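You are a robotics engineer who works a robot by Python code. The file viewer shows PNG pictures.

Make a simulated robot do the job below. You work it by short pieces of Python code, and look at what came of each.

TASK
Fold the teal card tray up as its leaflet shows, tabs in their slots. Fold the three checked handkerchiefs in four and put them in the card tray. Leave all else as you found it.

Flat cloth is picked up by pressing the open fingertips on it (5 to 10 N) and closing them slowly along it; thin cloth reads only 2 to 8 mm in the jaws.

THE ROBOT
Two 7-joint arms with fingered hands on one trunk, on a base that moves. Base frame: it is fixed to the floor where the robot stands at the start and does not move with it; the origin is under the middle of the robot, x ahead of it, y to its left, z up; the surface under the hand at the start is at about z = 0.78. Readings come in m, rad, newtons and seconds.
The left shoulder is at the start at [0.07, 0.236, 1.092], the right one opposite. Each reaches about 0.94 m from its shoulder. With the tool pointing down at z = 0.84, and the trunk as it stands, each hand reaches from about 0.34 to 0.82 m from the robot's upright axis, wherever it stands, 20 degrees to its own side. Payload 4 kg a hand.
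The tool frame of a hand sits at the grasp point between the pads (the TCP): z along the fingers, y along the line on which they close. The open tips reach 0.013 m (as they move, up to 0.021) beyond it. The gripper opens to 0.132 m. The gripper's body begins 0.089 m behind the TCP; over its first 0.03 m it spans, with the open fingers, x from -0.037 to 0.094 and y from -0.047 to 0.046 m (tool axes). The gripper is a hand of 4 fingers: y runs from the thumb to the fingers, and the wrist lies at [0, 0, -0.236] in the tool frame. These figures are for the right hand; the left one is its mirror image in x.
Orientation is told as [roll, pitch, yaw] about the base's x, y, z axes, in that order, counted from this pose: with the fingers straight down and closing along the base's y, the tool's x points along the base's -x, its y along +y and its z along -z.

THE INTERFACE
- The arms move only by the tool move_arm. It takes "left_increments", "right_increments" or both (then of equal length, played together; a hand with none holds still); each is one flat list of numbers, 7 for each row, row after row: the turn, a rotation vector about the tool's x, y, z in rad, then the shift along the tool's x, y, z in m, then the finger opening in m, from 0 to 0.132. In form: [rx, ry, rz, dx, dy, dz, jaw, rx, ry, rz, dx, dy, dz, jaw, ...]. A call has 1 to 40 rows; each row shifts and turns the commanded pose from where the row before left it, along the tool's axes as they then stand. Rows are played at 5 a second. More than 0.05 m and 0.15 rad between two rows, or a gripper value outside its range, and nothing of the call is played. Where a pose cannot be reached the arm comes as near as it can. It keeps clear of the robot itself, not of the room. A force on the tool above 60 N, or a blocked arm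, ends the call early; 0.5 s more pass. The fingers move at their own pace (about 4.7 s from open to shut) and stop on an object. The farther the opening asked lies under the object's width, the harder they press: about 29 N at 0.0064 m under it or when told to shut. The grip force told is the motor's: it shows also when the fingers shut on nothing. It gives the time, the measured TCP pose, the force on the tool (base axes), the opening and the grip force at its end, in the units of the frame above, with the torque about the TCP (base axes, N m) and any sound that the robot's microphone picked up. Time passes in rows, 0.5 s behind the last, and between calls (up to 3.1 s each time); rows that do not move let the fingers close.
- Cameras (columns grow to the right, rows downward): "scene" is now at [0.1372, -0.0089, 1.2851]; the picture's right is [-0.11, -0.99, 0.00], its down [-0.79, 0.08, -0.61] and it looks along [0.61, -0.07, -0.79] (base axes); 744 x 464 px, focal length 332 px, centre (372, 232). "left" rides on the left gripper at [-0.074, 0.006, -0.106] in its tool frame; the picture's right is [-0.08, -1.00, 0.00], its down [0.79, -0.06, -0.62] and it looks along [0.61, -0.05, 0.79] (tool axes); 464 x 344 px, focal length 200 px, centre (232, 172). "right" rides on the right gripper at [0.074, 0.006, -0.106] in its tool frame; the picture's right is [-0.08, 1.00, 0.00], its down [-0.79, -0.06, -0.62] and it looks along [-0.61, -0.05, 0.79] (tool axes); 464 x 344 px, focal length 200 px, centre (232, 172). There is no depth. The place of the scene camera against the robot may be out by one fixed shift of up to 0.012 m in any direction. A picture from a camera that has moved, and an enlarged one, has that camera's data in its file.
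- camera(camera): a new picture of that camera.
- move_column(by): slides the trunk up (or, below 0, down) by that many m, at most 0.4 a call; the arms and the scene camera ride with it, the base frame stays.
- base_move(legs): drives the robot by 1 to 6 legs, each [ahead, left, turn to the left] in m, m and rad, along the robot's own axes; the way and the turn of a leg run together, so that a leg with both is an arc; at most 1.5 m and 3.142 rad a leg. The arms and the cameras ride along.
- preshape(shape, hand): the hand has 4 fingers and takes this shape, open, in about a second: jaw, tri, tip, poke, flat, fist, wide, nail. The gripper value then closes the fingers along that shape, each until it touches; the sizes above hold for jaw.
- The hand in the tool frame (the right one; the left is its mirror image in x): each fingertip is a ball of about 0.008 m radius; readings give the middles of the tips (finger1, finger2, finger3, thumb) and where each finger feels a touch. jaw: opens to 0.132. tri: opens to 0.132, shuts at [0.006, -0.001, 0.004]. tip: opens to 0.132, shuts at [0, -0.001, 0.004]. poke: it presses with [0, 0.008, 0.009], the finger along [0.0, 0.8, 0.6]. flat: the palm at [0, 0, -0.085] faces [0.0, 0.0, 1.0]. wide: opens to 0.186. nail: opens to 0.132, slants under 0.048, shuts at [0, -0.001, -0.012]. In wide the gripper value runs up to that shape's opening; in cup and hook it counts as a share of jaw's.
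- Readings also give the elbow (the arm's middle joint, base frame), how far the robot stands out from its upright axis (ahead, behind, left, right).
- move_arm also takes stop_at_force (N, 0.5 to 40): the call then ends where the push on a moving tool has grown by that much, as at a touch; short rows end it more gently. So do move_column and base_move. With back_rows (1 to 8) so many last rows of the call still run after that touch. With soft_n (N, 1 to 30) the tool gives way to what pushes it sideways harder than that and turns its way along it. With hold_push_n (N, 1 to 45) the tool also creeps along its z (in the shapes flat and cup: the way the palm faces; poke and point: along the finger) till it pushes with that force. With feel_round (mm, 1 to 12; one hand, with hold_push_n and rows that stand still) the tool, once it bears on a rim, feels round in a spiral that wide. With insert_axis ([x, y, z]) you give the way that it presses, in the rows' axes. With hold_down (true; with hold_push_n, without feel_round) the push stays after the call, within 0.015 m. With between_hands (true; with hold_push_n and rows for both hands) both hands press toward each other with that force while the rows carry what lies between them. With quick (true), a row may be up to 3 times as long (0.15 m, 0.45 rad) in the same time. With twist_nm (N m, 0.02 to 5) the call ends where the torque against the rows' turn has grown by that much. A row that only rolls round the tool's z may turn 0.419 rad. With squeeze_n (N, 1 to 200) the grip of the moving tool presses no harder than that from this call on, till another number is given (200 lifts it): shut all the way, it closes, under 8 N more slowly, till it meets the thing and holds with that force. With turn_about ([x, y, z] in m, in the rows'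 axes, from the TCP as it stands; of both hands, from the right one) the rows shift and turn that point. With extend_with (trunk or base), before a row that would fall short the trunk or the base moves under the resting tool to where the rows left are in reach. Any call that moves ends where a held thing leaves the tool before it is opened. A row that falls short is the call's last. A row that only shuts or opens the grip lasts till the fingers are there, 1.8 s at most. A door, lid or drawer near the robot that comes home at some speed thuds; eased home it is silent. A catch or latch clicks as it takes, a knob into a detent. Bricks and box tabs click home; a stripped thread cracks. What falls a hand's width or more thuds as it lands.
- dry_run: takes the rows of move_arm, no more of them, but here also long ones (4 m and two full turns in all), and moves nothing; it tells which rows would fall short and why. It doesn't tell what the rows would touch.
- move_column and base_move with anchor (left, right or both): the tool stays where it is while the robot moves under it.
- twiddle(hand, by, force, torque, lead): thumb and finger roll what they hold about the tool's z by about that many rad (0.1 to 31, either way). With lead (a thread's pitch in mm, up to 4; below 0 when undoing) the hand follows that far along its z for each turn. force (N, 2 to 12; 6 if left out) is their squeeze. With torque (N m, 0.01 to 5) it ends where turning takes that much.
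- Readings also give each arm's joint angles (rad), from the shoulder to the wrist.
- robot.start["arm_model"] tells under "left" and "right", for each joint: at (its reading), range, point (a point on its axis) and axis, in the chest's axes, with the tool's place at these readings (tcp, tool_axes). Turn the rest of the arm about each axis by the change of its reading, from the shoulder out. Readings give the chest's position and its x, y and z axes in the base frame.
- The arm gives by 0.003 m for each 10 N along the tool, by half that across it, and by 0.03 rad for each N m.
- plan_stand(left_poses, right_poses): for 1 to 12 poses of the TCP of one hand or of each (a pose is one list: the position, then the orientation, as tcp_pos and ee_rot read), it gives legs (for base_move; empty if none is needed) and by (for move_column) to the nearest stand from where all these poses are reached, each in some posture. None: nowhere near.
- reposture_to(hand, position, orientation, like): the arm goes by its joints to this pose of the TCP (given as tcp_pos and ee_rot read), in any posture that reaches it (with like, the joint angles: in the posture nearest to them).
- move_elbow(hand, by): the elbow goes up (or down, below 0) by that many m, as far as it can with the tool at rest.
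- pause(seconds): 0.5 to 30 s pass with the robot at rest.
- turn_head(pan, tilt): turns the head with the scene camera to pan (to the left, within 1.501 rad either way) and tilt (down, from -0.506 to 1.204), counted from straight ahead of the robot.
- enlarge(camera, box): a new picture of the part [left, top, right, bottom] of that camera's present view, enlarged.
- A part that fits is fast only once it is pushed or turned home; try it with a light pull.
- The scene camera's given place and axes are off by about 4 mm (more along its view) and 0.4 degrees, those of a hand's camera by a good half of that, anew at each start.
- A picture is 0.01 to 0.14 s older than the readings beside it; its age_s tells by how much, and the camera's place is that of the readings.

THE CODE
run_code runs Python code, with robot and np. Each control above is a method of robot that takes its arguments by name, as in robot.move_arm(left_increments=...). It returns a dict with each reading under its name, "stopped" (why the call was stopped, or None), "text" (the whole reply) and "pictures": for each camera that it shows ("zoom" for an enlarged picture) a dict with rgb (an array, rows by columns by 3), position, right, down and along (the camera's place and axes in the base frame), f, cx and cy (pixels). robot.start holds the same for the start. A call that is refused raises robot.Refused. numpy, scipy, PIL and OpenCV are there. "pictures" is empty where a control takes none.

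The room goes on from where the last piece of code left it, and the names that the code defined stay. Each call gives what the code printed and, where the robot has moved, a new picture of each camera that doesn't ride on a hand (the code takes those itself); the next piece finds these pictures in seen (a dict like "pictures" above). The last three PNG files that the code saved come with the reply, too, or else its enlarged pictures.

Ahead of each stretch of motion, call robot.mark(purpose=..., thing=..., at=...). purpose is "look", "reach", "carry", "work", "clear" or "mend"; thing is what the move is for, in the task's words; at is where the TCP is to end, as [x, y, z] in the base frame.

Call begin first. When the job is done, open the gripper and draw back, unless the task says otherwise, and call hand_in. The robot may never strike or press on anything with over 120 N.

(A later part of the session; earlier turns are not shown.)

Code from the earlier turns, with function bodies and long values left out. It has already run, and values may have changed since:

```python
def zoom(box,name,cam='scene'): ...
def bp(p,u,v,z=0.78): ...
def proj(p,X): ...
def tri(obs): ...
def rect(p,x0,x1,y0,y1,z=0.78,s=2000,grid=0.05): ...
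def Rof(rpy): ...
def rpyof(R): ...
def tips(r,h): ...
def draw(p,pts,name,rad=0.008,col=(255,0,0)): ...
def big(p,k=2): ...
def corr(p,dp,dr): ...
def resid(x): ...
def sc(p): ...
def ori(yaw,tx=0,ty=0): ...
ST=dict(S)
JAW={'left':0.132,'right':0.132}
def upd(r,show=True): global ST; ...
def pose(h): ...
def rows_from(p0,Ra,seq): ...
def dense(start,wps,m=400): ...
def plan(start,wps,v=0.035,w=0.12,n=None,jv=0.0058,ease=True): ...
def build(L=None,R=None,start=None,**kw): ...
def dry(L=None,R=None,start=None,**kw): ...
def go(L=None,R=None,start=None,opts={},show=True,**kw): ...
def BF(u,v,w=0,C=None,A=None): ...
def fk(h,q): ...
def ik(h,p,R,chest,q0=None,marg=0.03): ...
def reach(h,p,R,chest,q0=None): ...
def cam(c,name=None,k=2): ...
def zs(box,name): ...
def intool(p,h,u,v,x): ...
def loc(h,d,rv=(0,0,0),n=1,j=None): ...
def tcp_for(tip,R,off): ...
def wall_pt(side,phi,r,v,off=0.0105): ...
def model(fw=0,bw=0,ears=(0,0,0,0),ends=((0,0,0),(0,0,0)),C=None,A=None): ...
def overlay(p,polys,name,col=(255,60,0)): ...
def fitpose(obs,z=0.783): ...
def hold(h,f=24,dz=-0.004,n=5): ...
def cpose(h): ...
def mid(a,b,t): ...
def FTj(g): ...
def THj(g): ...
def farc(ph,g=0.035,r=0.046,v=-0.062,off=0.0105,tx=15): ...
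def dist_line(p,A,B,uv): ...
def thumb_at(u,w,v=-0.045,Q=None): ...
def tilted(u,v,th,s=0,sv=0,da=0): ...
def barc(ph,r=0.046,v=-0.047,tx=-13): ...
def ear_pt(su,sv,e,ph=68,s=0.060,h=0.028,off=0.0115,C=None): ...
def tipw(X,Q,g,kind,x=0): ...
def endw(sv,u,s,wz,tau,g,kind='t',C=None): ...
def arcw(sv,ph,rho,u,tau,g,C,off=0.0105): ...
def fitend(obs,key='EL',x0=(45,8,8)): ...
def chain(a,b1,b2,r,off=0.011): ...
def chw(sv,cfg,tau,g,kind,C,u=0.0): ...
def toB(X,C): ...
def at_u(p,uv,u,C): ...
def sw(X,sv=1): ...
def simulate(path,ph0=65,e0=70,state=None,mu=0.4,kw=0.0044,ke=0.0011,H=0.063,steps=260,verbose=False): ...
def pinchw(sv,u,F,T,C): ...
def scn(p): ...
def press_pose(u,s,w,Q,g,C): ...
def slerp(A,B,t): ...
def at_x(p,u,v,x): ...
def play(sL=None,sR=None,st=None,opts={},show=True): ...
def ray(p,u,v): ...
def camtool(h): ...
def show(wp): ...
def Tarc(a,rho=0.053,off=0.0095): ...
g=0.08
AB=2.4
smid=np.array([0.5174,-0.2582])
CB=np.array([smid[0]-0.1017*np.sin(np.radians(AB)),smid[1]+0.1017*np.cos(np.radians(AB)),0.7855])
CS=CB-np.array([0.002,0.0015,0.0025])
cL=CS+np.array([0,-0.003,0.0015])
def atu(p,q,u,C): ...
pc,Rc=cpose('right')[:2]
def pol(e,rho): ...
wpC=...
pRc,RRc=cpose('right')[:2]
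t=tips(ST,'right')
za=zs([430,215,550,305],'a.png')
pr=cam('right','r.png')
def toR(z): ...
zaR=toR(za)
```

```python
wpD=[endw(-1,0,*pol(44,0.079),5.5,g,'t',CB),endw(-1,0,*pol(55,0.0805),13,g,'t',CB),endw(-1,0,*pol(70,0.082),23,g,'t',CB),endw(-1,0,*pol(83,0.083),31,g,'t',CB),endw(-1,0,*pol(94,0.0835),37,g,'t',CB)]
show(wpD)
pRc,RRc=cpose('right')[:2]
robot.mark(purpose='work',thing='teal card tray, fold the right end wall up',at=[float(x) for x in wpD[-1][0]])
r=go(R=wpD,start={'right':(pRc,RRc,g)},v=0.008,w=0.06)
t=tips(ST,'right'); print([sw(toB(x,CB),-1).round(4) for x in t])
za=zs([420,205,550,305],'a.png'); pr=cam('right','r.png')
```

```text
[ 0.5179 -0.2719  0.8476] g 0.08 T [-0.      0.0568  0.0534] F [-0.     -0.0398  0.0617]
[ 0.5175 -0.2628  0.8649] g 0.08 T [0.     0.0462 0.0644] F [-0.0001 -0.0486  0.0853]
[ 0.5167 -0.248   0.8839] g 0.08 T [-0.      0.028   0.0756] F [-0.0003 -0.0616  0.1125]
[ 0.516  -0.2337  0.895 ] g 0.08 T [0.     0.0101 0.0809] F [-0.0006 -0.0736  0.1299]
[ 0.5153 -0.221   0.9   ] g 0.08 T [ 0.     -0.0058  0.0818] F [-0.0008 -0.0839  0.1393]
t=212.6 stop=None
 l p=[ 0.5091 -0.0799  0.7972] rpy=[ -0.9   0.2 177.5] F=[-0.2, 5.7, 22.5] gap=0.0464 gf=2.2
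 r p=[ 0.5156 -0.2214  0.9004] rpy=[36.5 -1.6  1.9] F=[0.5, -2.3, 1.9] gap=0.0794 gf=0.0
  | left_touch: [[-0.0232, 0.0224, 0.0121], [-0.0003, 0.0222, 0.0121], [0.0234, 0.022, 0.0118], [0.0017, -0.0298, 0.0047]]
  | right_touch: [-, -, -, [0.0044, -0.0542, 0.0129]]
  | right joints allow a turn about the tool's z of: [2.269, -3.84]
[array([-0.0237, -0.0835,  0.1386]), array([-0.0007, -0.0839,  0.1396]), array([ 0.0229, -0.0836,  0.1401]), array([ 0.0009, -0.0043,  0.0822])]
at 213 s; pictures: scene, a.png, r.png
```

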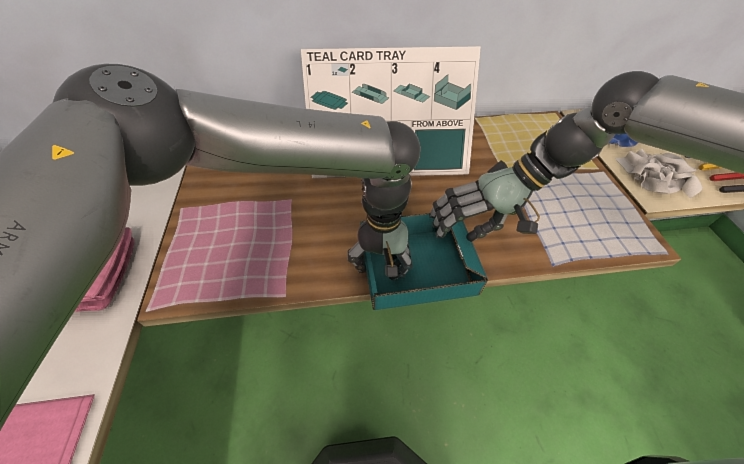

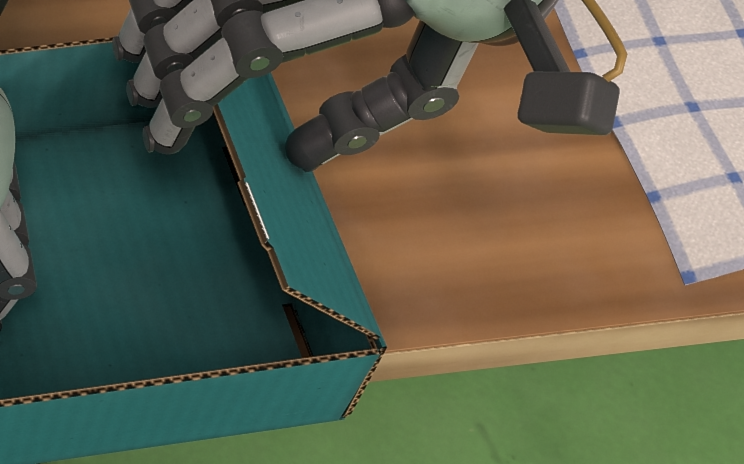

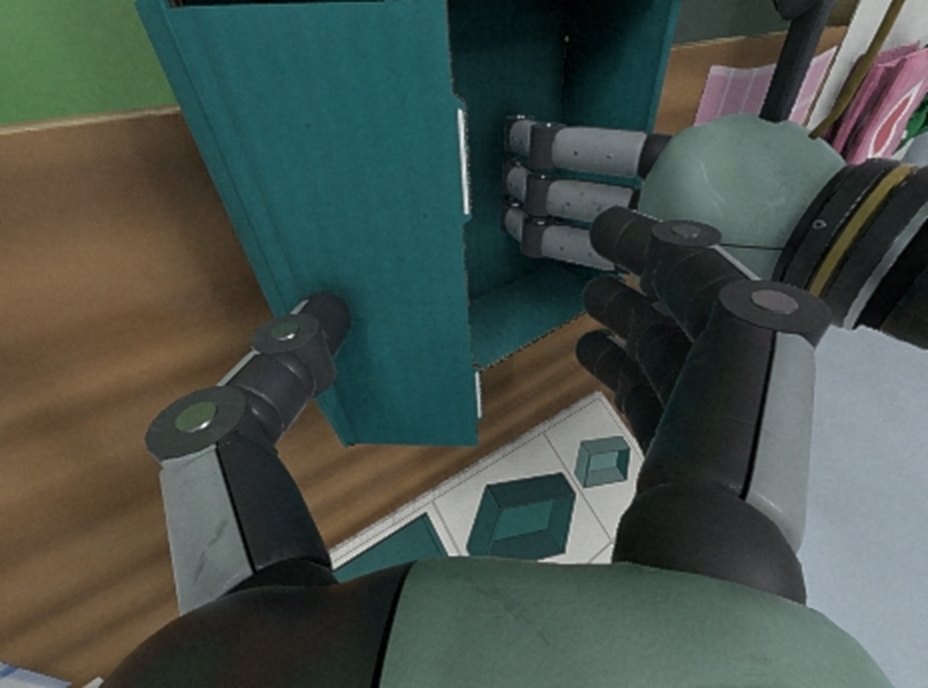

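```python
zaR=toR(za)
print('hinge',atu(zaR,(344,417),-0.088,CB),'outer',atu(zaR,(385,349),-0.088,CB),'ridge end',atu(zaR,(377,337),-0.084,CB),'edge',atu(zaR,(283,288),-0.081,CB))
print('R cam back: outer',atu(pr,(347,445),0.088,CB),'edge',atu(pr,(478,444),0.081,CB))
z=zs([470,265,500,300],'b.png')
```

```text
hinge [-0.088  -0.0009  0.004 ] outer [-0.088   0.0006  0.0627] ridge end [-0.084  -0.0022  0.0662] edge [-0.081  -0.051   0.1103]
R cam back: outer [ 0.088  -0.0015  0.0601] edge [ 0.081  -0.0504  0.1063]
at 213 s; pictures: b.png
```

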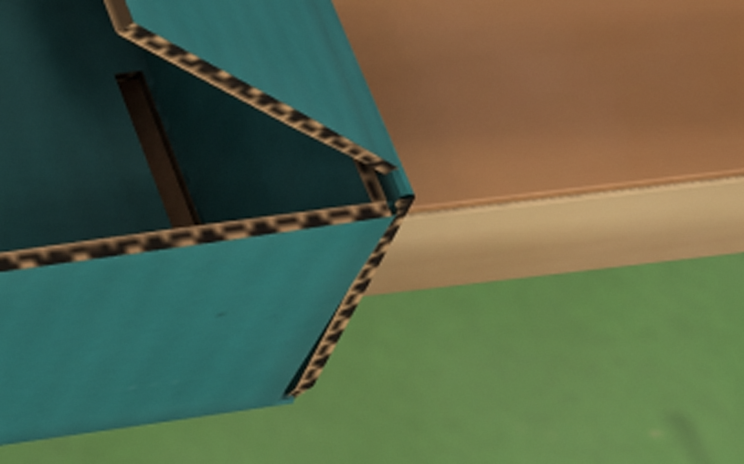

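```python
def ch2(a,b1,b2,r,off):
    A=np.radians([a,a+b1,a+b1+b2])
    p=np.array([0,-0.0015])+0.063*np.array([np.cos(A[0]),np.sin(A[0])])+0.0075*np.array([np.cos(A[1]),np.sin(A[1])])+r*np.array([np.cos(A[2]),np.sin(A[2])])
    return p+off*np.array([np.sin(A[2]),-np.cos(A[2])])
print(ch2(90,24.5,24.5,0.012,0.0114),ch2(90,24.5,24.5,0.061,0))
pRc,RRc=cpose('right')[:2]
T0=sw(toB(pRc+RRc@THj(0.08),CB),-1); print(T0)
wpE=[endw(-1,0,-0.0060,0.0826,41,0.045,'t',CB),endw(-1,0,-0.0070,0.0836,42,0.006,'t',CB)]
show(wpE)
wpF=[pinchw(-1,0,tuple(ch2(*c,0.036,0.0095)),tuple(ch2(*c,0.013,0.011)),CB) for c in [(90,29,29),(89,36,36),(87,43,43),(85,48,48)]]
show(wpF)
```

```text
[-0.0047  0.0848] [-0.0491  0.1083]
[ 0.0002 -0.0061  0.0815]
[ 0.5161 -0.2364  0.8918] g 0.045 T [-0.     -0.006   0.0826] F [-0.0006 -0.0535  0.1225]
[ 0.5168 -0.2503  0.8801] g 0.006 T [ 0.     -0.007   0.0836] F [-0.0002 -0.0248  0.0982]
[ 0.5169 -0.2465  0.8799] g 0.006 T [ 0.0001 -0.0084  0.0852] F [-0.     -0.0291  0.0952]
[ 0.5167 -0.2413  0.8758] g 0.006 T [ 0.     -0.0116  0.0832] F [ 0.     -0.0341  0.0883]
[ 0.5166 -0.2387  0.8708] g 0.006 T [-0.     -0.013   0.0807] F [-0.     -0.0361  0.081 ]
[ 0.5166 -0.2383  0.867 ] g 0.006 T [ 0.     -0.0129  0.0785] F [ 0.     -0.0358  0.0756]
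at 213 s; pictures: none, as the robot has not moved
```

```python
robot.mark(purpose='work',thing='teal card tray, roll the right inner wall over the ears',at=[float(x) for x in wpF[-1][0]])
r=go(R=wpE,start={'right':(pRc,RRc,0.08)},jv=0.0052,ease=False)
t=tips(ST,'right'); print([sw(toB(x,CB),-1).round(4) for x in t])
za=zs([420,205,550,305],'a.png'); pr=cam('right','r.png')
```

```text
t=216.1 stop=None
 l p=[ 0.5091 -0.0799  0.7971] rpy=[ -0.8   0.2 177.5] F=[-0.3, 6.0, 22.8] gap=0.0466 gf=3.1
 r p=[ 0.5171 -0.2523  0.8812] rpy=[42.  -1.6  1.5] F=[0.2, -3.0, 1.4] gap=0.0091 gf=12.0
  | left_touch: [[-0.0232, 0.0222, 0.0118], [-0.0005, 0.022, 0.0118], [0.0224, 0.022, 0.0119], [0.0004, -0.0302, 0.0043]]
  | right_touch: [-, -, -, [0.0067, -0.0182, 0.0148]]
  | right joints allow a turn about the tool's z of: [2.443, -3.84]
[array([-0.0231, -0.0237,  0.098 ]), array([ 0.0003, -0.0232,  0.0988]), array([ 0.0225, -0.0229,  0.1001]), array([ 0.0003, -0.0019,  0.0817])]
at 216 s; pictures: scene, a.png, r.png
```

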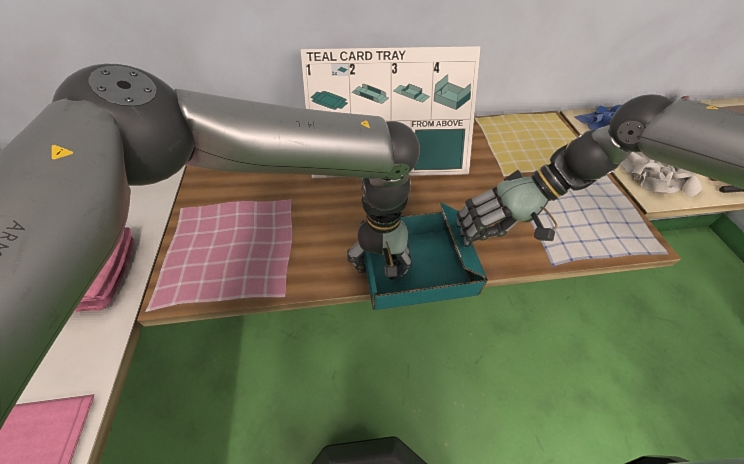

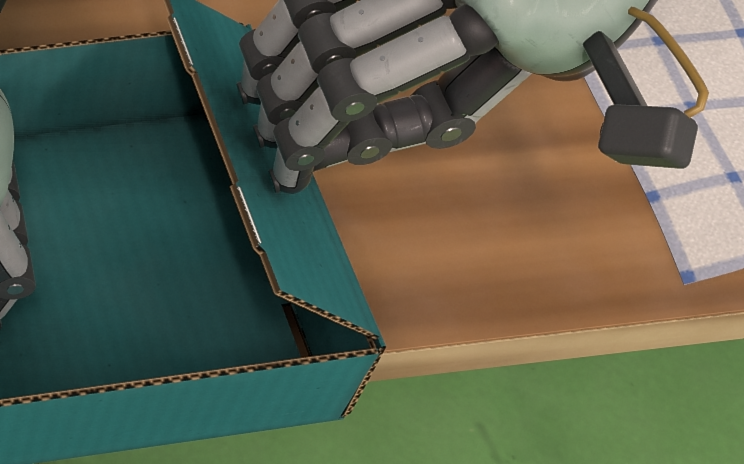

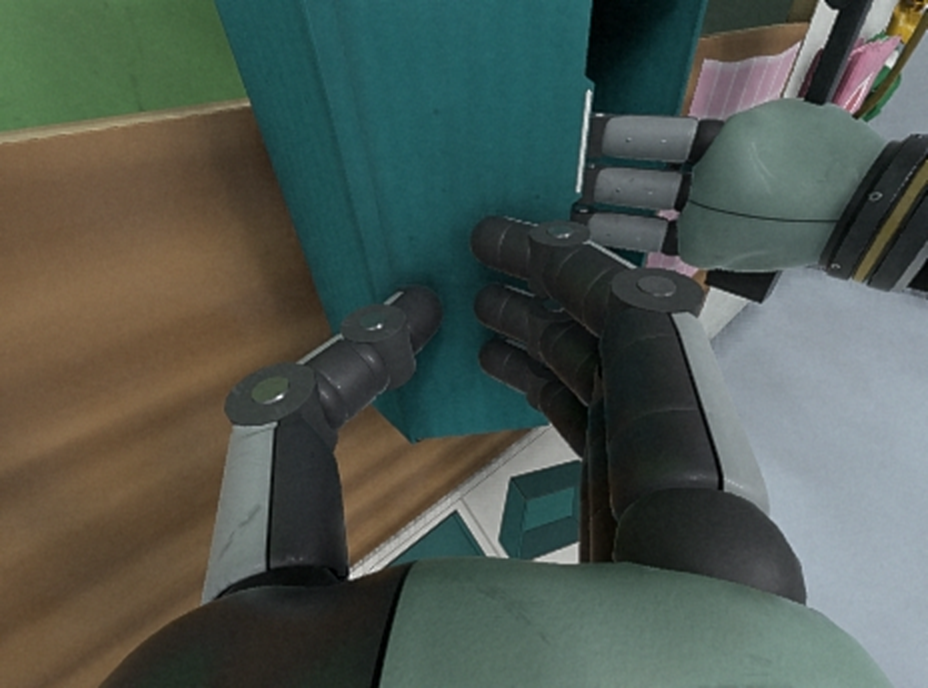

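```python
g=0.006
wpF=[endw(-1,0,-0.0295,0.0935,28,g,'f',CB),endw(-1,0,-0.0345,0.0868,14,g,'f',CB),endw(-1,0,-0.0375,0.0795,1,g,'f',CB),endw(-1,0,-0.0385,0.0735,-9,g,'f',CB)]
show(wpF)
pRc,RRc=cpose('right')[:2]
r=go(R=wpF,start={'right':(pRc,RRc,g)},v=0.006,w=0.08)
t=tips(ST,'right'); print([sw(toB(x,CB),-1).round(4) for x in t])
za=zs([420,205,550,305],'a.png'); pr=cam('right','r.png'); z=zs([450,260,505,305],'b.png')
```

```text
[ 0.5168 -0.2461  0.8783] g 0.006 T [ 0.0001 -0.0087  0.0836] F [-0.     -0.0295  0.0935]
[ 0.5166 -0.2409  0.8745] g 0.006 T [ 0.     -0.0119  0.0822] F [-0.     -0.0345  0.0868]
[ 0.5165 -0.2371  0.8698] g 0.006 T [-0.     -0.0145  0.0801] F [ 0.     -0.0375  0.0795]
[ 0.5165 -0.2351  0.8657] g 0.006 T [ 0.     -0.0159  0.0781] F [ 0.     -0.0385  0.0735]
t=219.4 stop=None
 l p=[ 0.5091 -0.0799  0.7971] rpy=[ -0.7   0.2 177.5] F=[0.0, 5.1, 22.5] gap=0.0465 gf=2.9
 r p=[ 0.5167 -0.2336  0.8675] rpy=[-9.   0.4  2.3] F=[-0.7, 0.8, 3.4] gap=0.0062 gf=0.1
  | left_touch: [[-0.0238, 0.0215, 0.0121], [-0.0007, 0.0229, 0.0123], [0.022, 0.0214, 0.013], [0.0015, -0.03, 0.0041]]
  | right_touch: [[0.0176, 0.0091, 0.0153], [-0.0054, 0.0089, 0.0136], [-0.0275, 0.0089, 0.0145], -]
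  | right joints allow a turn about the tool's z of: [1.92, -4.189]
[array([-0.0228, -0.0398,  0.0758]), array([ 0.0005, -0.0399,  0.0746]), array([ 0.0228, -0.0404,  0.0748]), array([ 0.0004, -0.018 ,  0.0815])]
at 219 s; pictures: scene, a.png, r.png, b.png
```

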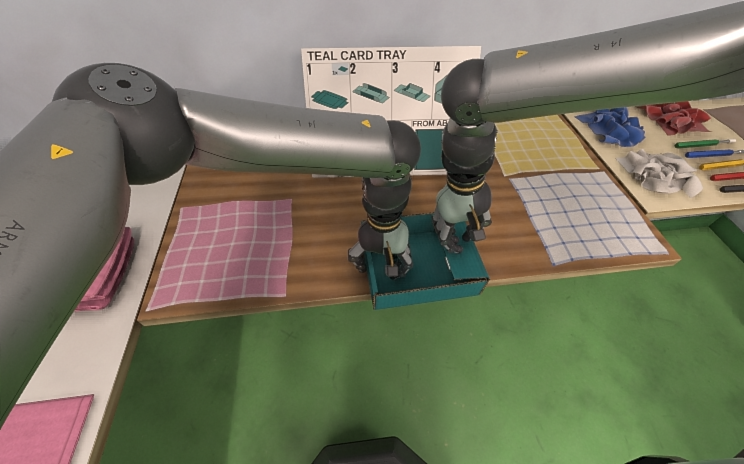

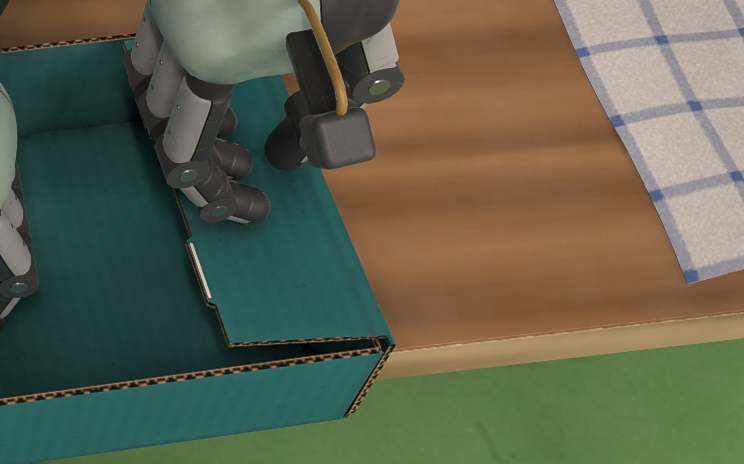

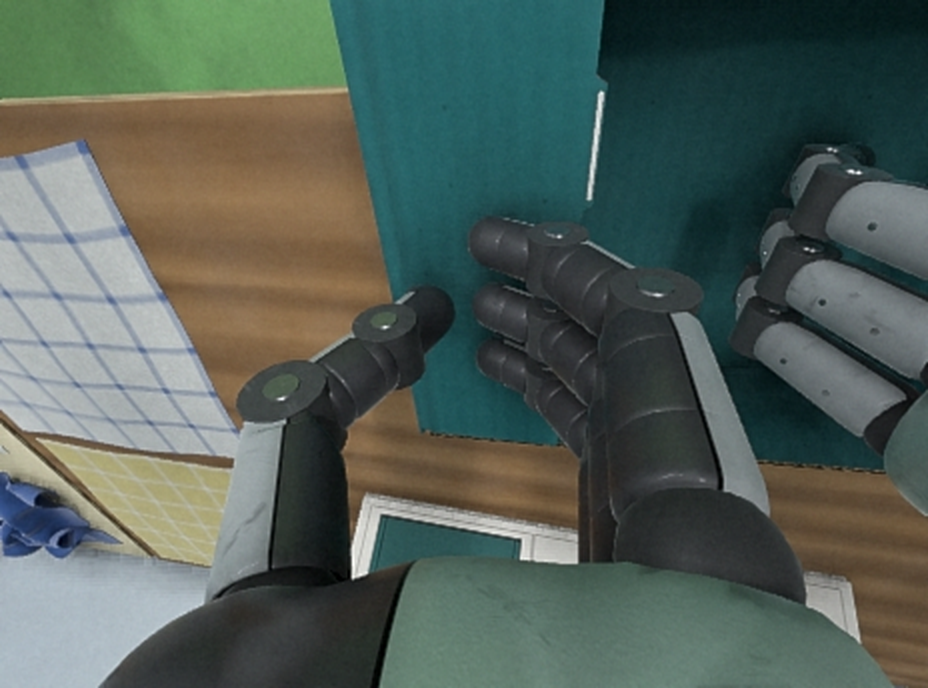

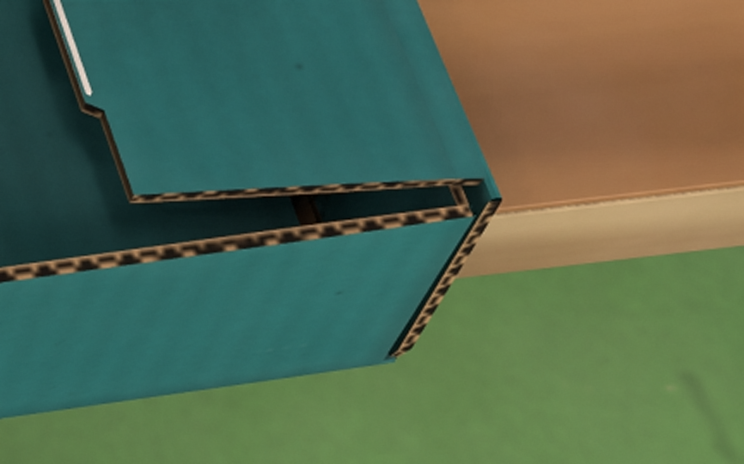

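```python
wpG=[pinchw(-1,0,F,T,CB) for F,T in [((-0.039,0.0735),(0.008,0.083)),((-0.040,0.0730),(0.021,0.074)),((-0.042,0.0715),(0.021,0.057)),((-0.046,0.067),(0.0125,0.046))]]
show(wpG)
pRc,RRc=cpose('right')[:2]
r=go(R=wpG,start={'right':(pRc,RRc,0.006)},v=0.006,w=0.08,jv=0.005)
t=tips(ST,'right'); print([sw(toB(x,CB),-1).round(4) for x in t])
za=zs([420,205,550,305],'a.png'); pr=cam('right','r.png'); z=zs([450,260,505,305],'b.png')
```

```text
[ 0.517  -0.2465  0.8685] g 0.031 T [0.     0.0078 0.084 ] F [ 0.     -0.039   0.0735]
[ 0.5172 -0.2534  0.864 ] g 0.044 T [0.    0.021 0.075] F [-0.    -0.04   0.073]
[ 0.5172 -0.2536  0.8547] g 0.048 T [0.0001 0.0212 0.058 ] F [ 0.     -0.042   0.0715]
[ 0.517  -0.248   0.8469] g 0.045 T [0.0001 0.0128 0.047 ] F [ 0.    -0.046  0.067]
t=222.9 stop=None
 l p=[ 0.5091 -0.0799  0.7972] rpy=[ -0.7   0.2 177.5] F=[-0.2, 5.7, 22.5] gap=0.0466 gf=2.8
 r p=[ 0.5168 -0.2479  0.8469] rpy=[20.  -1.1  2.5] F=[-1.1, 0.1, 1.6] gap=0.0453 gf=0.1
  | left_touch: [[-0.0238, 0.022, 0.0128], [-0.0009, 0.0219, 0.0115], [0.0228, 0.0218, 0.0127], [0.0011, -0.0306, 0.0028]]
  | right_touch: [[0.0283, 0.0307, 0.0137], -, [-0.019, 0.0291, 0.0139], -]
  | right joints allow a turn about the tool's z of: [2.269, -3.84]
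[array([-0.0227, -0.0462,  0.0664]), array([-0.0006, -0.0469,  0.0675]), array([ 0.0232, -0.0456,  0.0669]), array([0.0006, 0.0135, 0.0468])]
at 223 s; pictures: scene, a.png, r.png, b.png
```

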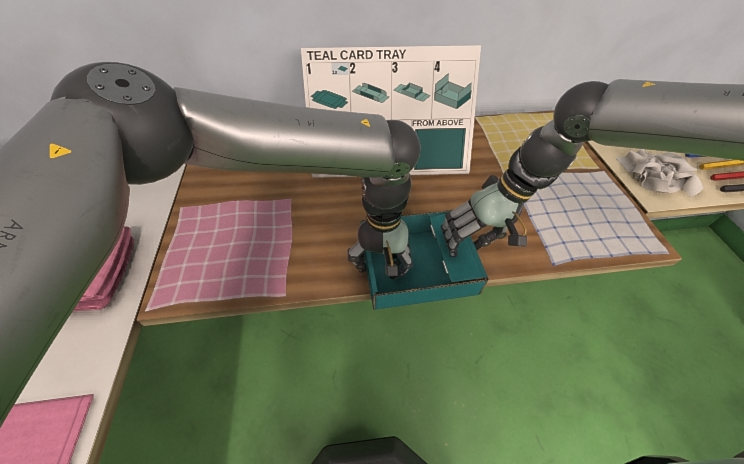

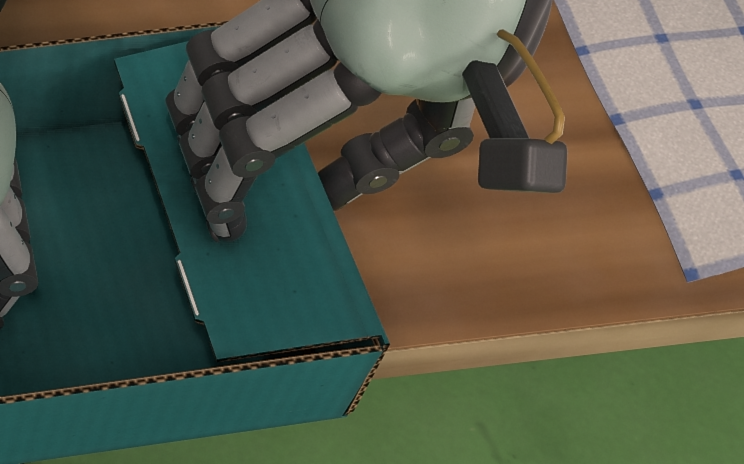

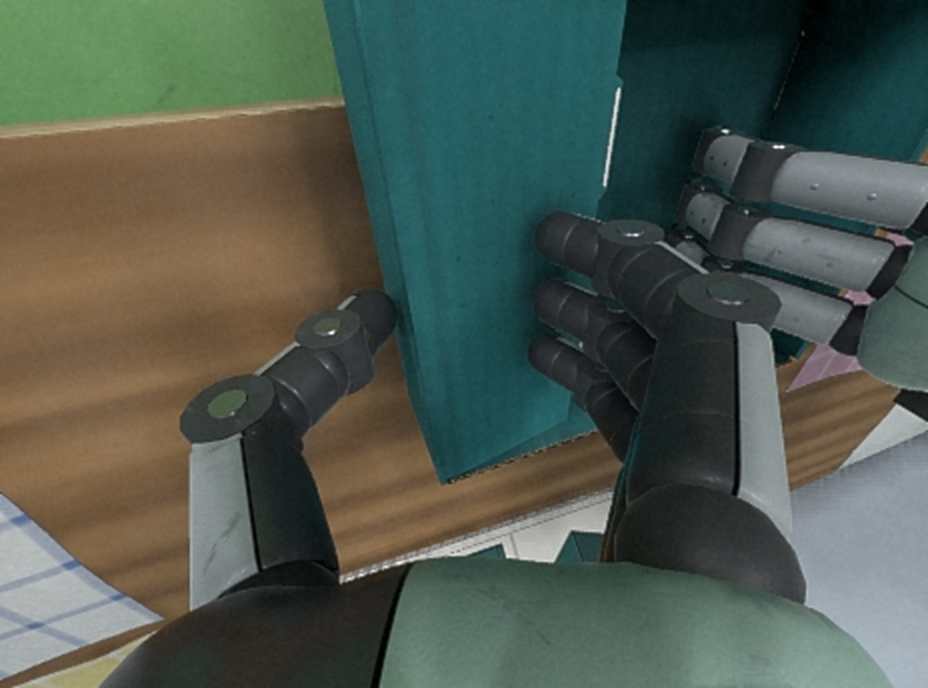

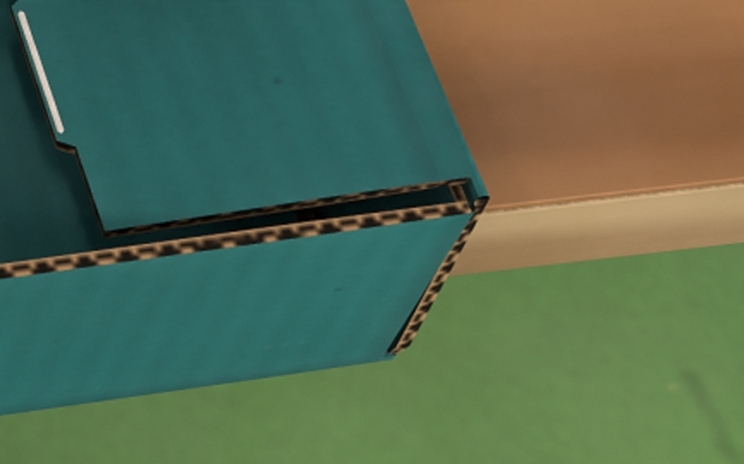

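```python
wpH=[pinchw(-1,0,F,T,CB) for F,T in [((-0.049,0.056),(0.0115,0.038)),((-0.047,0.046),(0.011,0.033)),((-0.0416,0.0365),(0.011,0.029)),((-0.034,0.029),(0.011,0.025))]]
show(wpH)
pRc,RRc=cpose('right')[:2]
r=go(R=wpH,start={'right':(pRc,RRc,0.045)},v=0.005,w=0.08,jv=0.0035,opts={'squeeze_n':8})
t=tips(ST,'right'); print([sw(toB(x,CB),-1).round(4) for x in t])
za=zs([420,205,550,305],'a.png'); pr=cam('right','r.png'); z=zs([450,260,505,305],'b.png')
```

```text
[ 0.5169 -0.2457  0.8374] g 0.046 T [0.0001 0.0118 0.039 ] F [-0.    -0.049  0.056]
[ 0.5169 -0.2461  0.83  ] g 0.042 T [0.0001 0.0112 0.034 ] F [-0.    -0.047  0.046]
[ 0.517  -0.2484  0.8233] g 0.036 T [0.     0.0111 0.03  ] F [-0.     -0.0416  0.0365]
[ 0.5171 -0.252   0.8175] g 0.028 T [0.     0.0111 0.026 ] F [-0.    -0.034  0.029]
t=225.7 stop=stopped in row 10 (right hand): the held thing left the tool; the commanded pose is now the measured one
 l p=[ 0.5091 -0.08    0.7971] rpy=[ -0.7   0.2 177.5] F=[-0.1, 5.2, 22.9] gap=0.0466 gf=2.6
 r p=[ 0.5176 -0.2512  0.8189] rpy=[ 5.3 -0.3  2.3] F=[-0.4, 1.4, 1.2] gap=0.0320 gf=6.5
  | left_touch: [[-0.0242, 0.0218, 0.0122], [-0.0011, 0.0216, 0.0123], [0.0228, 0.0221, 0.0127], [0.0007, -0.0301, 0.0039]]
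  | right_touch: [[0.0234, 0.0198, 0.0077], [0.0006, 0.0195, 0.008], [-0.0236, 0.019, 0.0081], [0.0003, -0.0139, 0.003]]
  | right joints allow a turn about the tool's z of: [2.094, -4.014]
  | stopped in row 10 (right hand): the held thing left the tool; the commanded pose is now the measured one
[array([-0.0227, -0.0378,  0.0303]), array([ 0.0009, -0.0378,  0.0307]), array([ 0.0237, -0.0378,  0.0311]), array([0.0001, 0.0093, 0.028 ])]
at 226 s; pictures: scene, a.png, r.png, b.png
```

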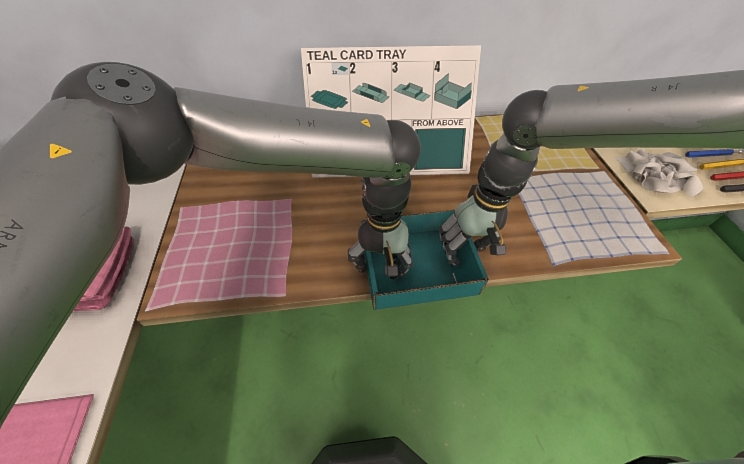

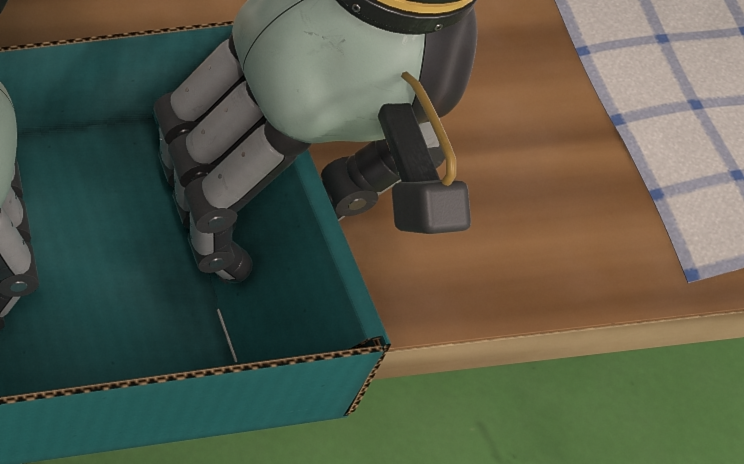

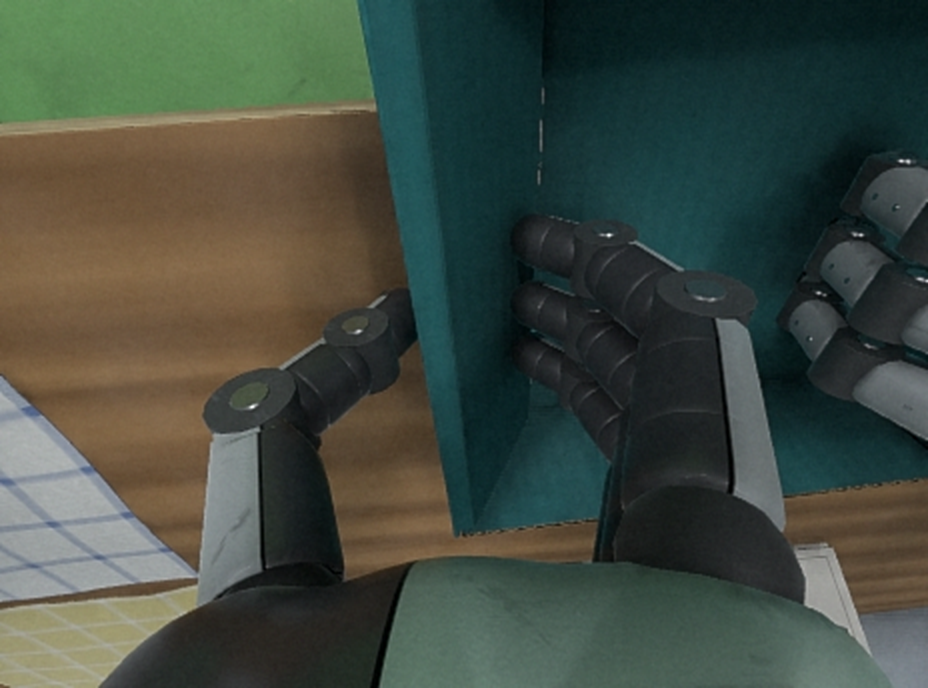

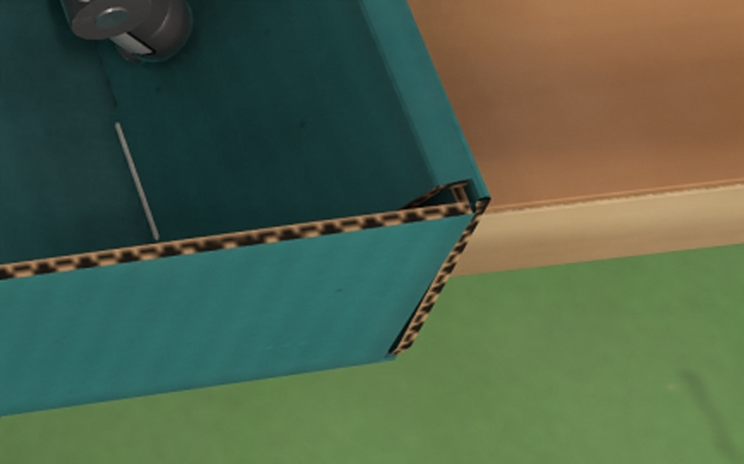

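```python
wpI=[pinchw(-1,0,F,T,CB) for F,T in [((-0.032,0.027),(0.010,0.025)),((-0.023,0.0235),(0.010,0.023)),((-0.0165,0.022),(0.0100,0.022))]]
wpI[-1]=(wpI[-1][0],wpI[-1][1],0.006)
show(wpI)
pRc,RRc=cpose('right')[:2]
r=go(R=wpI,start={'right':(pRc,RRc,0.028)},v=0.003,w=0.08,jv=0.0028,opts={'squeeze_n':10})
t=tips(ST,'right'); print([sw(toB(x,CB),-1).round(4) for x in t])
za=zs([420,205,550,305],'a.png'); pl=cam('left','l.png'); z=zs([450,260,505,305],'b.png')
```

```text
[ 0.5171 -0.2522  0.8165] g 0.025 T [-0.     0.01   0.026] F [ 0.    -0.032  0.027]
[ 0.5173 -0.2566  0.8138] g 0.016 T [-0.     0.01   0.024] F [ 0.     -0.023   0.0235]
[ 0.5175 -0.2597  0.8125] g 0.006 T [-0.      0.0083  0.023 ] F [-0.     -0.0148  0.022 ]
t=228.4 stop=None
 l p=[ 0.5091 -0.0799  0.7971] rpy=[ -0.6   0.2 177.5] F=[0.3, 3.9, 22.3] gap=0.0466 gf=2.7
 r p=[ 0.5177 -0.2563  0.8152] rpy=[ 0.5 -0.1  2.6] F=[-1.1, 4.9, 5.2] gap=0.0260 gf=10.4
  | left_touch: [[-0.0243, 0.022, 0.0111], [-0.001, 0.0233, 0.0115], [0.0217, 0.0219, 0.0127], [0.0006, -0.0303, 0.0029]]
  | right_touch: [[0.0229, 0.0149, 0.0072], [-0.0002, 0.0149, 0.007], [-0.0231, 0.0154, 0.0073], [-0.0005, -0.0082, 0.0]]
  | right joints allow a turn about the tool's z of: [2.094, -4.014]
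[array([-0.0224, -0.0283,  0.0257]), array([ 0.0004, -0.0265,  0.027 ]), array([ 0.0233, -0.0268,  0.025 ]), array([0.0002, 0.0101, 0.0284])]
at 228 s; pictures: scene, a.png, l.png, b.png
```

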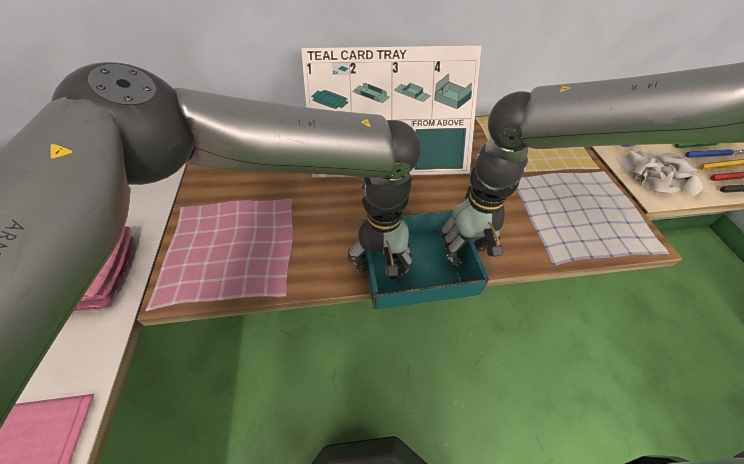

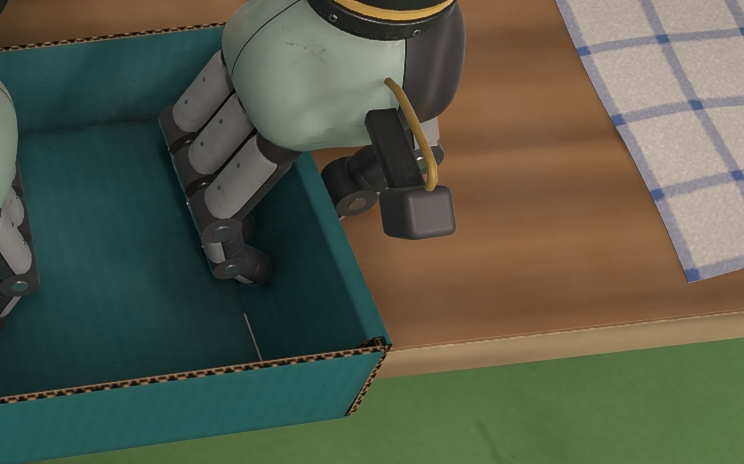

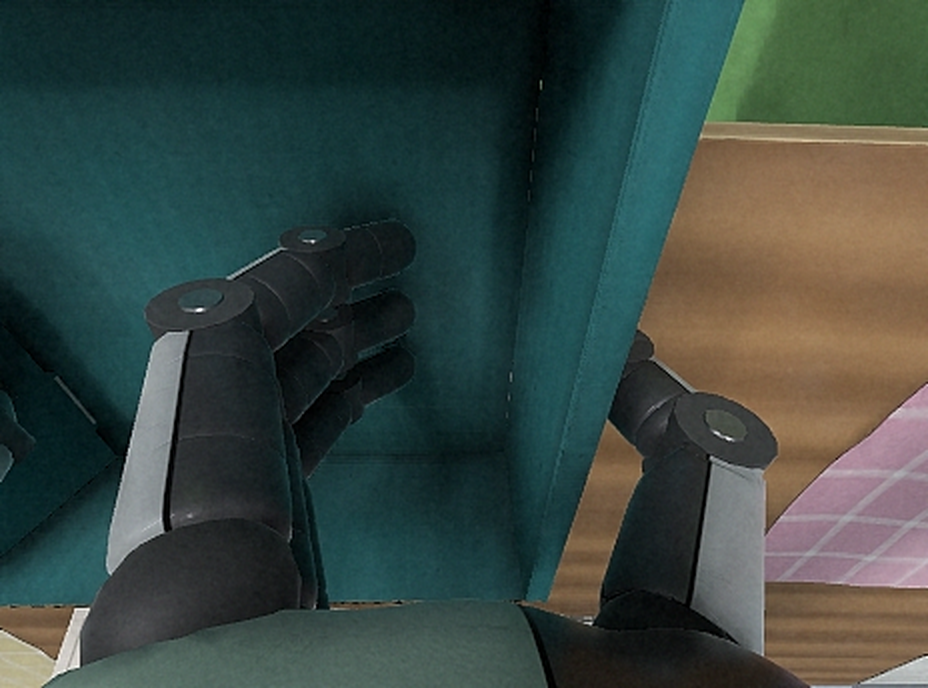

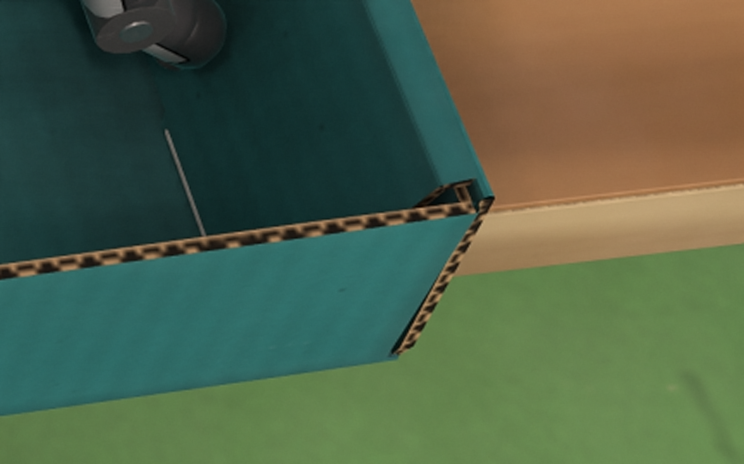

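```python
zl=zoom([0,165,70,245],'a.png','left')
zr=zoom([195,215,275,275],'b.png','right')
zr2=zoom([215,20,305,110],'c.png','right')
print(JAW, cpose('right')[0], pose('right')[0])
```

```text
{'left': 0.046, 'right': np.float64(0.006)} [ 0.5179 -0.2572  0.8129] [ 0.5177 -0.2563  0.8152]
at 228 s; pictures: a.png, b.png, c.png
```

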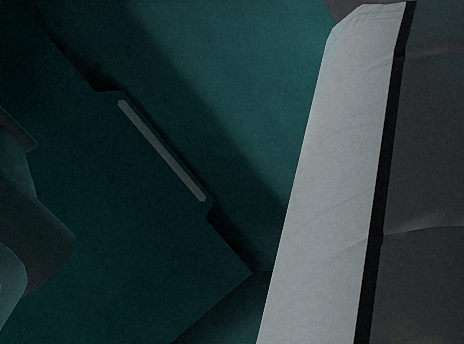

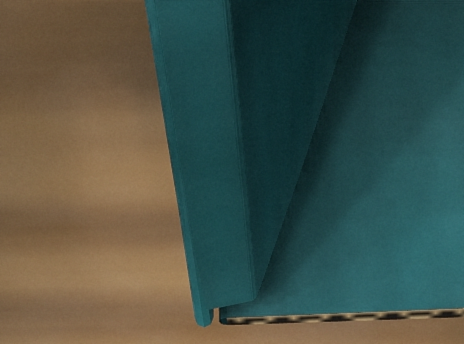

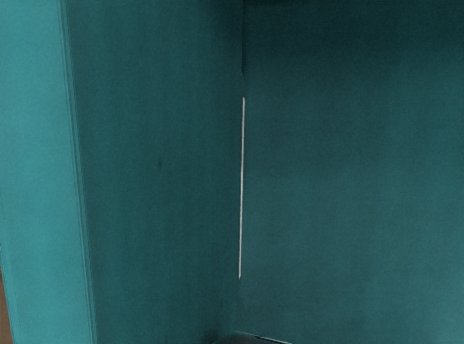

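```python
rows=loc('right',np.array([0,0,0.0045]),n=3,j=0.004)
rows=list(np.array(rows).ravel())+[0,0,0,0,0,0,0.004]*3
r=robot.move_arm(right_increments=[float(x) for x in rows],squeeze_n=18); JAW['right']=0.004; upd(r)
t=tips(ST,'right'); print([sw(toB(x,CB),-1).round(4) for x in t])
zl=zoom([0,165,70,245],'a.png','left'); z=zs([450,260,505,305],'b.png')
```

```text
t=229.7 stop=None
 l p=[ 0.5091 -0.0802  0.7972] rpy=[ -0.7   0.2 177.4] F=[-0.2, 4.6, 22.1] gap=0.0466 gf=3.3
 r p=[ 0.5175 -0.2578  0.8158] rpy=[0.5 0.  2.5] F=[-0.2, 4.1, 0.0] gap=0.0227 gf=18.3
  | left_touch: [[-0.0248, 0.0218, 0.0125], [0.0001, 0.0233, 0.0128], [0.0234, 0.0221, 0.0129], [0.0016, -0.0301, 0.003]]
  | right_touch: [[0.0235, 0.0147, 0.0074], [0.0003, 0.0142, 0.0065], [-0.0236, 0.0141, 0.0065], [0.0001, -0.0077, 0.0025]]
  | right joints allow a turn about the tool's z of: [2.094, -4.014]
[array([-0.0223, -0.0256,  0.026 ]), array([ 0.0001, -0.0248,  0.0258]), array([ 0.0237, -0.0247,  0.0254]), array([0.0002, 0.0092, 0.0273])]
at 230 s; pictures: scene, a.png, b.png
```

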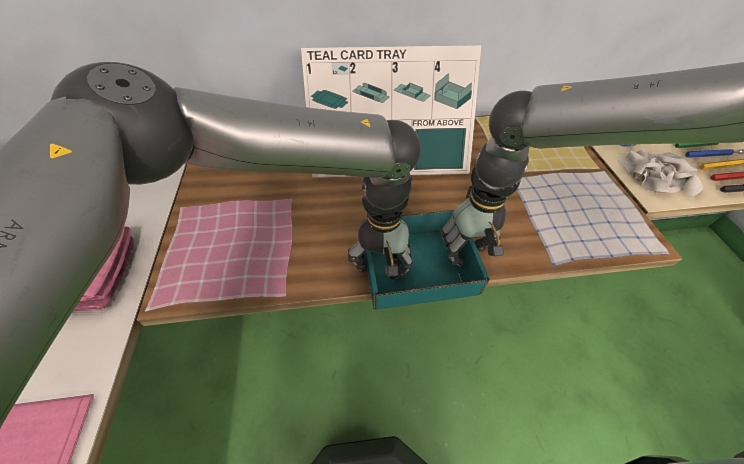

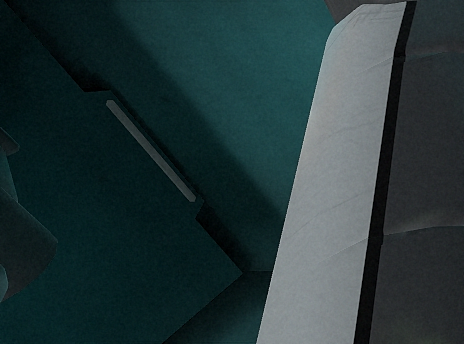

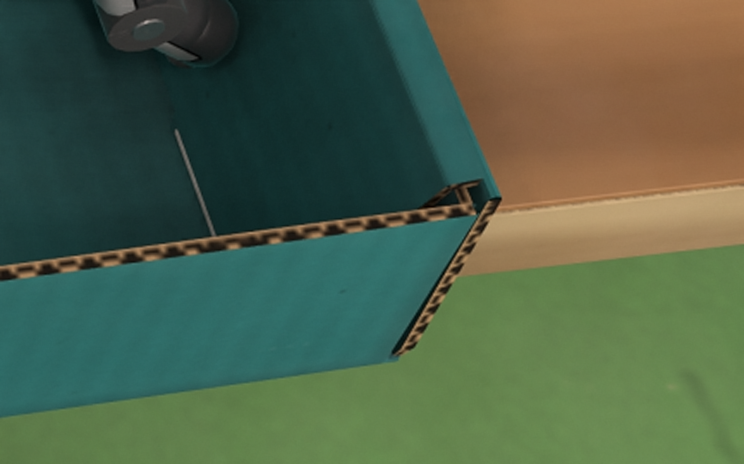

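```python
def atuL(p,q,u): return atu(p,q,u,cL)
print('panel back-bottom corner',atuL(zl,(243,271),0.081),' tab corners',atuL(zl,(205,199),0.063),atuL(zl,(111,91),0.029),atuL(zl,(196,219),0.064),atuL(zl,(87,92),0.029))
print('on base plane',sw(toB(bp(zl,205,199,cL[2]),cL),-1),sw(toB(bp(zl,111,91,cL[2]),cL),-1),sw(toB(bp(zl,268,271,cL[2]),cL),-1))
z2=zs([474,272,492,286],'a.png')
zr=zoom([215,250,255,280],'b.png','right')
zR=toR(z)
print('hinge',atu(zR,(399,355),-0.088,CB),'outer',atu(zR,(495,202),-0.088,CB),'ridge0',atu(zR,(482,183),-0.084,CB),'ridge1',atu(zR,(449,188),-0.084,CB),'panel',atu(zR,(423,207),-0.0835,CB),'wall top end',atu(zR,(474,209),-0.0875,CB))
```

```text
panel back-bottom corner [ 0.081  -0.0239  0.0031]  tab corners [ 0.063  -0.023  -0.0015] [ 0.029  -0.0292  0.0029] [ 0.064  -0.0237  0.0029] [ 0.029  -0.0251  0.0031]
on base plane [ 0.0613 -0.0251  0.    ] [ 0.0316 -0.0252  0.    ] [ 0.0853 -0.025   0.    ]
hinge [-0.088  -0.0002  0.0041] outer [-0.088   0.0019  0.063 ] ridge0 [-0.084   0.0009  0.0632] ridge1 [-0.084  -0.0053  0.063 ] panel [-0.0835 -0.0081  0.056 ] wall top end [-0.0875 -0.0011  0.0604]
at 230 s; pictures: a.png, b.png
```

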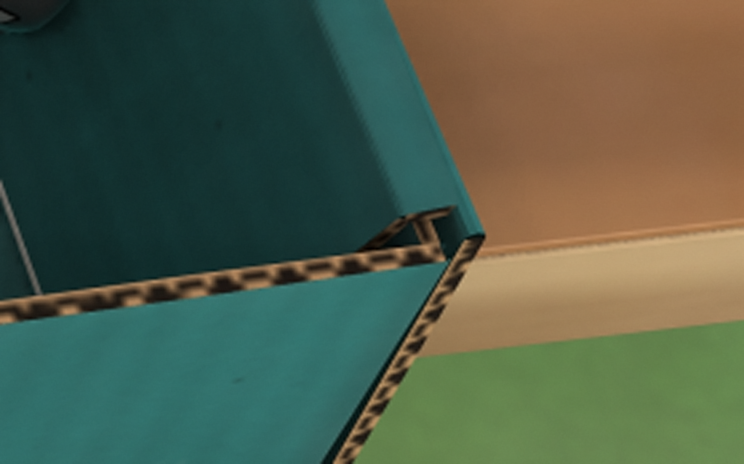

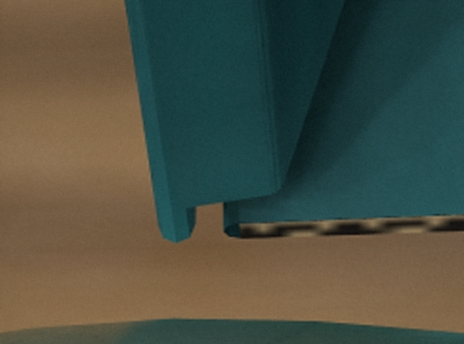

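```python
rows=list(np.array(loc('right',np.array([0,0,-0.0165]),n=5,j=0.004)).ravel())
r=robot.move_arm(right_increments=[float(x) for x in rows],squeeze_n=12); upd(r)
t=tips(ST,'right'); print([sw(toB(x,CB),-1).round(4) for x in t])
```

```text
t=230.9 stop=None
 l p=[ 0.509  -0.0798  0.7973] rpy=[ -0.6   0.4 177.6] F=[3.2, 3.1, 20.2] gap=0.0464 gf=2.9
 r p=[ 0.5179 -0.2567  0.8132] rpy=[ 0.6 -0.3  2.7] F=[-4.7, 1.8, 28.8] gap=0.0238 gf=12.0
  | left_touch: [[-0.0234, 0.023, 0.0132], [-0.0012, 0.0226, 0.0136], [0.0223, 0.0221, 0.0128], [0.001, -0.0286, 0.0031]]
  | right_touch: [[0.0221, 0.0137, 0.0059], [0.0001, 0.0137, 0.0054], [-0.0232, 0.0129, 0.0057], [0.0003, -0.0097, 0.0024]]
  | right joints allow a turn about the tool's z of: [2.094, -4.014]
[array([-0.0219, -0.0259,  0.0233]), array([ 0.0004, -0.0259,  0.0243]), array([ 0.0232, -0.0261,  0.0237]), array([0.0011, 0.009 , 0.0257])]
at 231 s; pictures: scene
```

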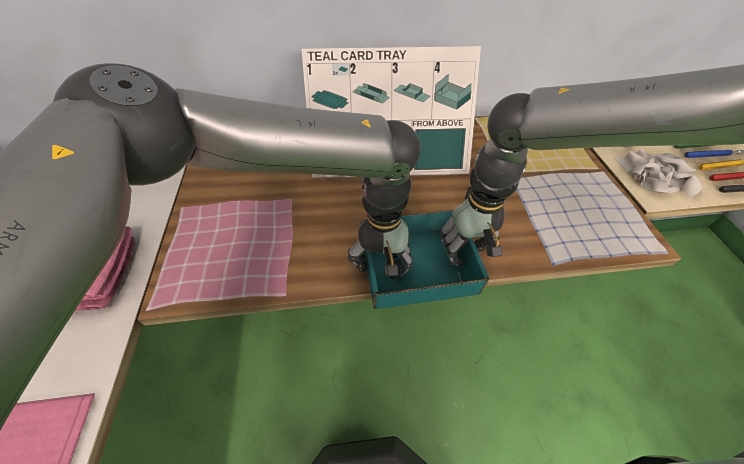

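```python
rows=list(np.array(loc('right',np.array([0,0,0.0175]),n=4,j=0.004)).ravel())+[0,0,0,0,0,0,0.004]*4
r=robot.move_arm(right_increments=[float(x) for x in rows],squeeze_n=28); upd(r)
t=tips(ST,'right'); print([sw(toB(x,CB),-1).round(4) for x in t])
zl=zoom([0,165,70,245],'a.png','left'); z=zs([450,260,505,305],'b.png')
```

```text
t=232.6 stop=None
 l p=[ 0.5093 -0.0811  0.7976] rpy=[ -0.6   0.2 177.4] F=[-0.7, 3.9, 22.5] gap=0.0462 gf=1.0
 r p=[ 0.5173 -0.2586  0.816 ] rpy=[0.5 0.1 2.6] F=[-0.5, 3.6, 0.0] gap=0.0220 gf=27.5
  | left_touch: [[-0.0231, 0.0241, 0.0134], [0.0, 0.0228, 0.0123], [0.023, 0.0222, 0.0125], [0.0009, -0.0295, 0.0049]]
  | right_touch: [[0.0232, 0.0133, 0.0063], [-0.0002, 0.013, 0.0059], [-0.0226, 0.0127, 0.0054], [-0.0001, -0.009, 0.0021]]
  | right joints allow a turn about the tool's z of: [2.094, -4.014]
[array([-0.0235, -0.0241,  0.0258]), array([-0.0005, -0.0228,  0.0273]), array([ 0.0224, -0.0232,  0.0265]), array([0.0006, 0.0104, 0.0282])]
at 233 s; pictures: scene, a.png, b.png
```

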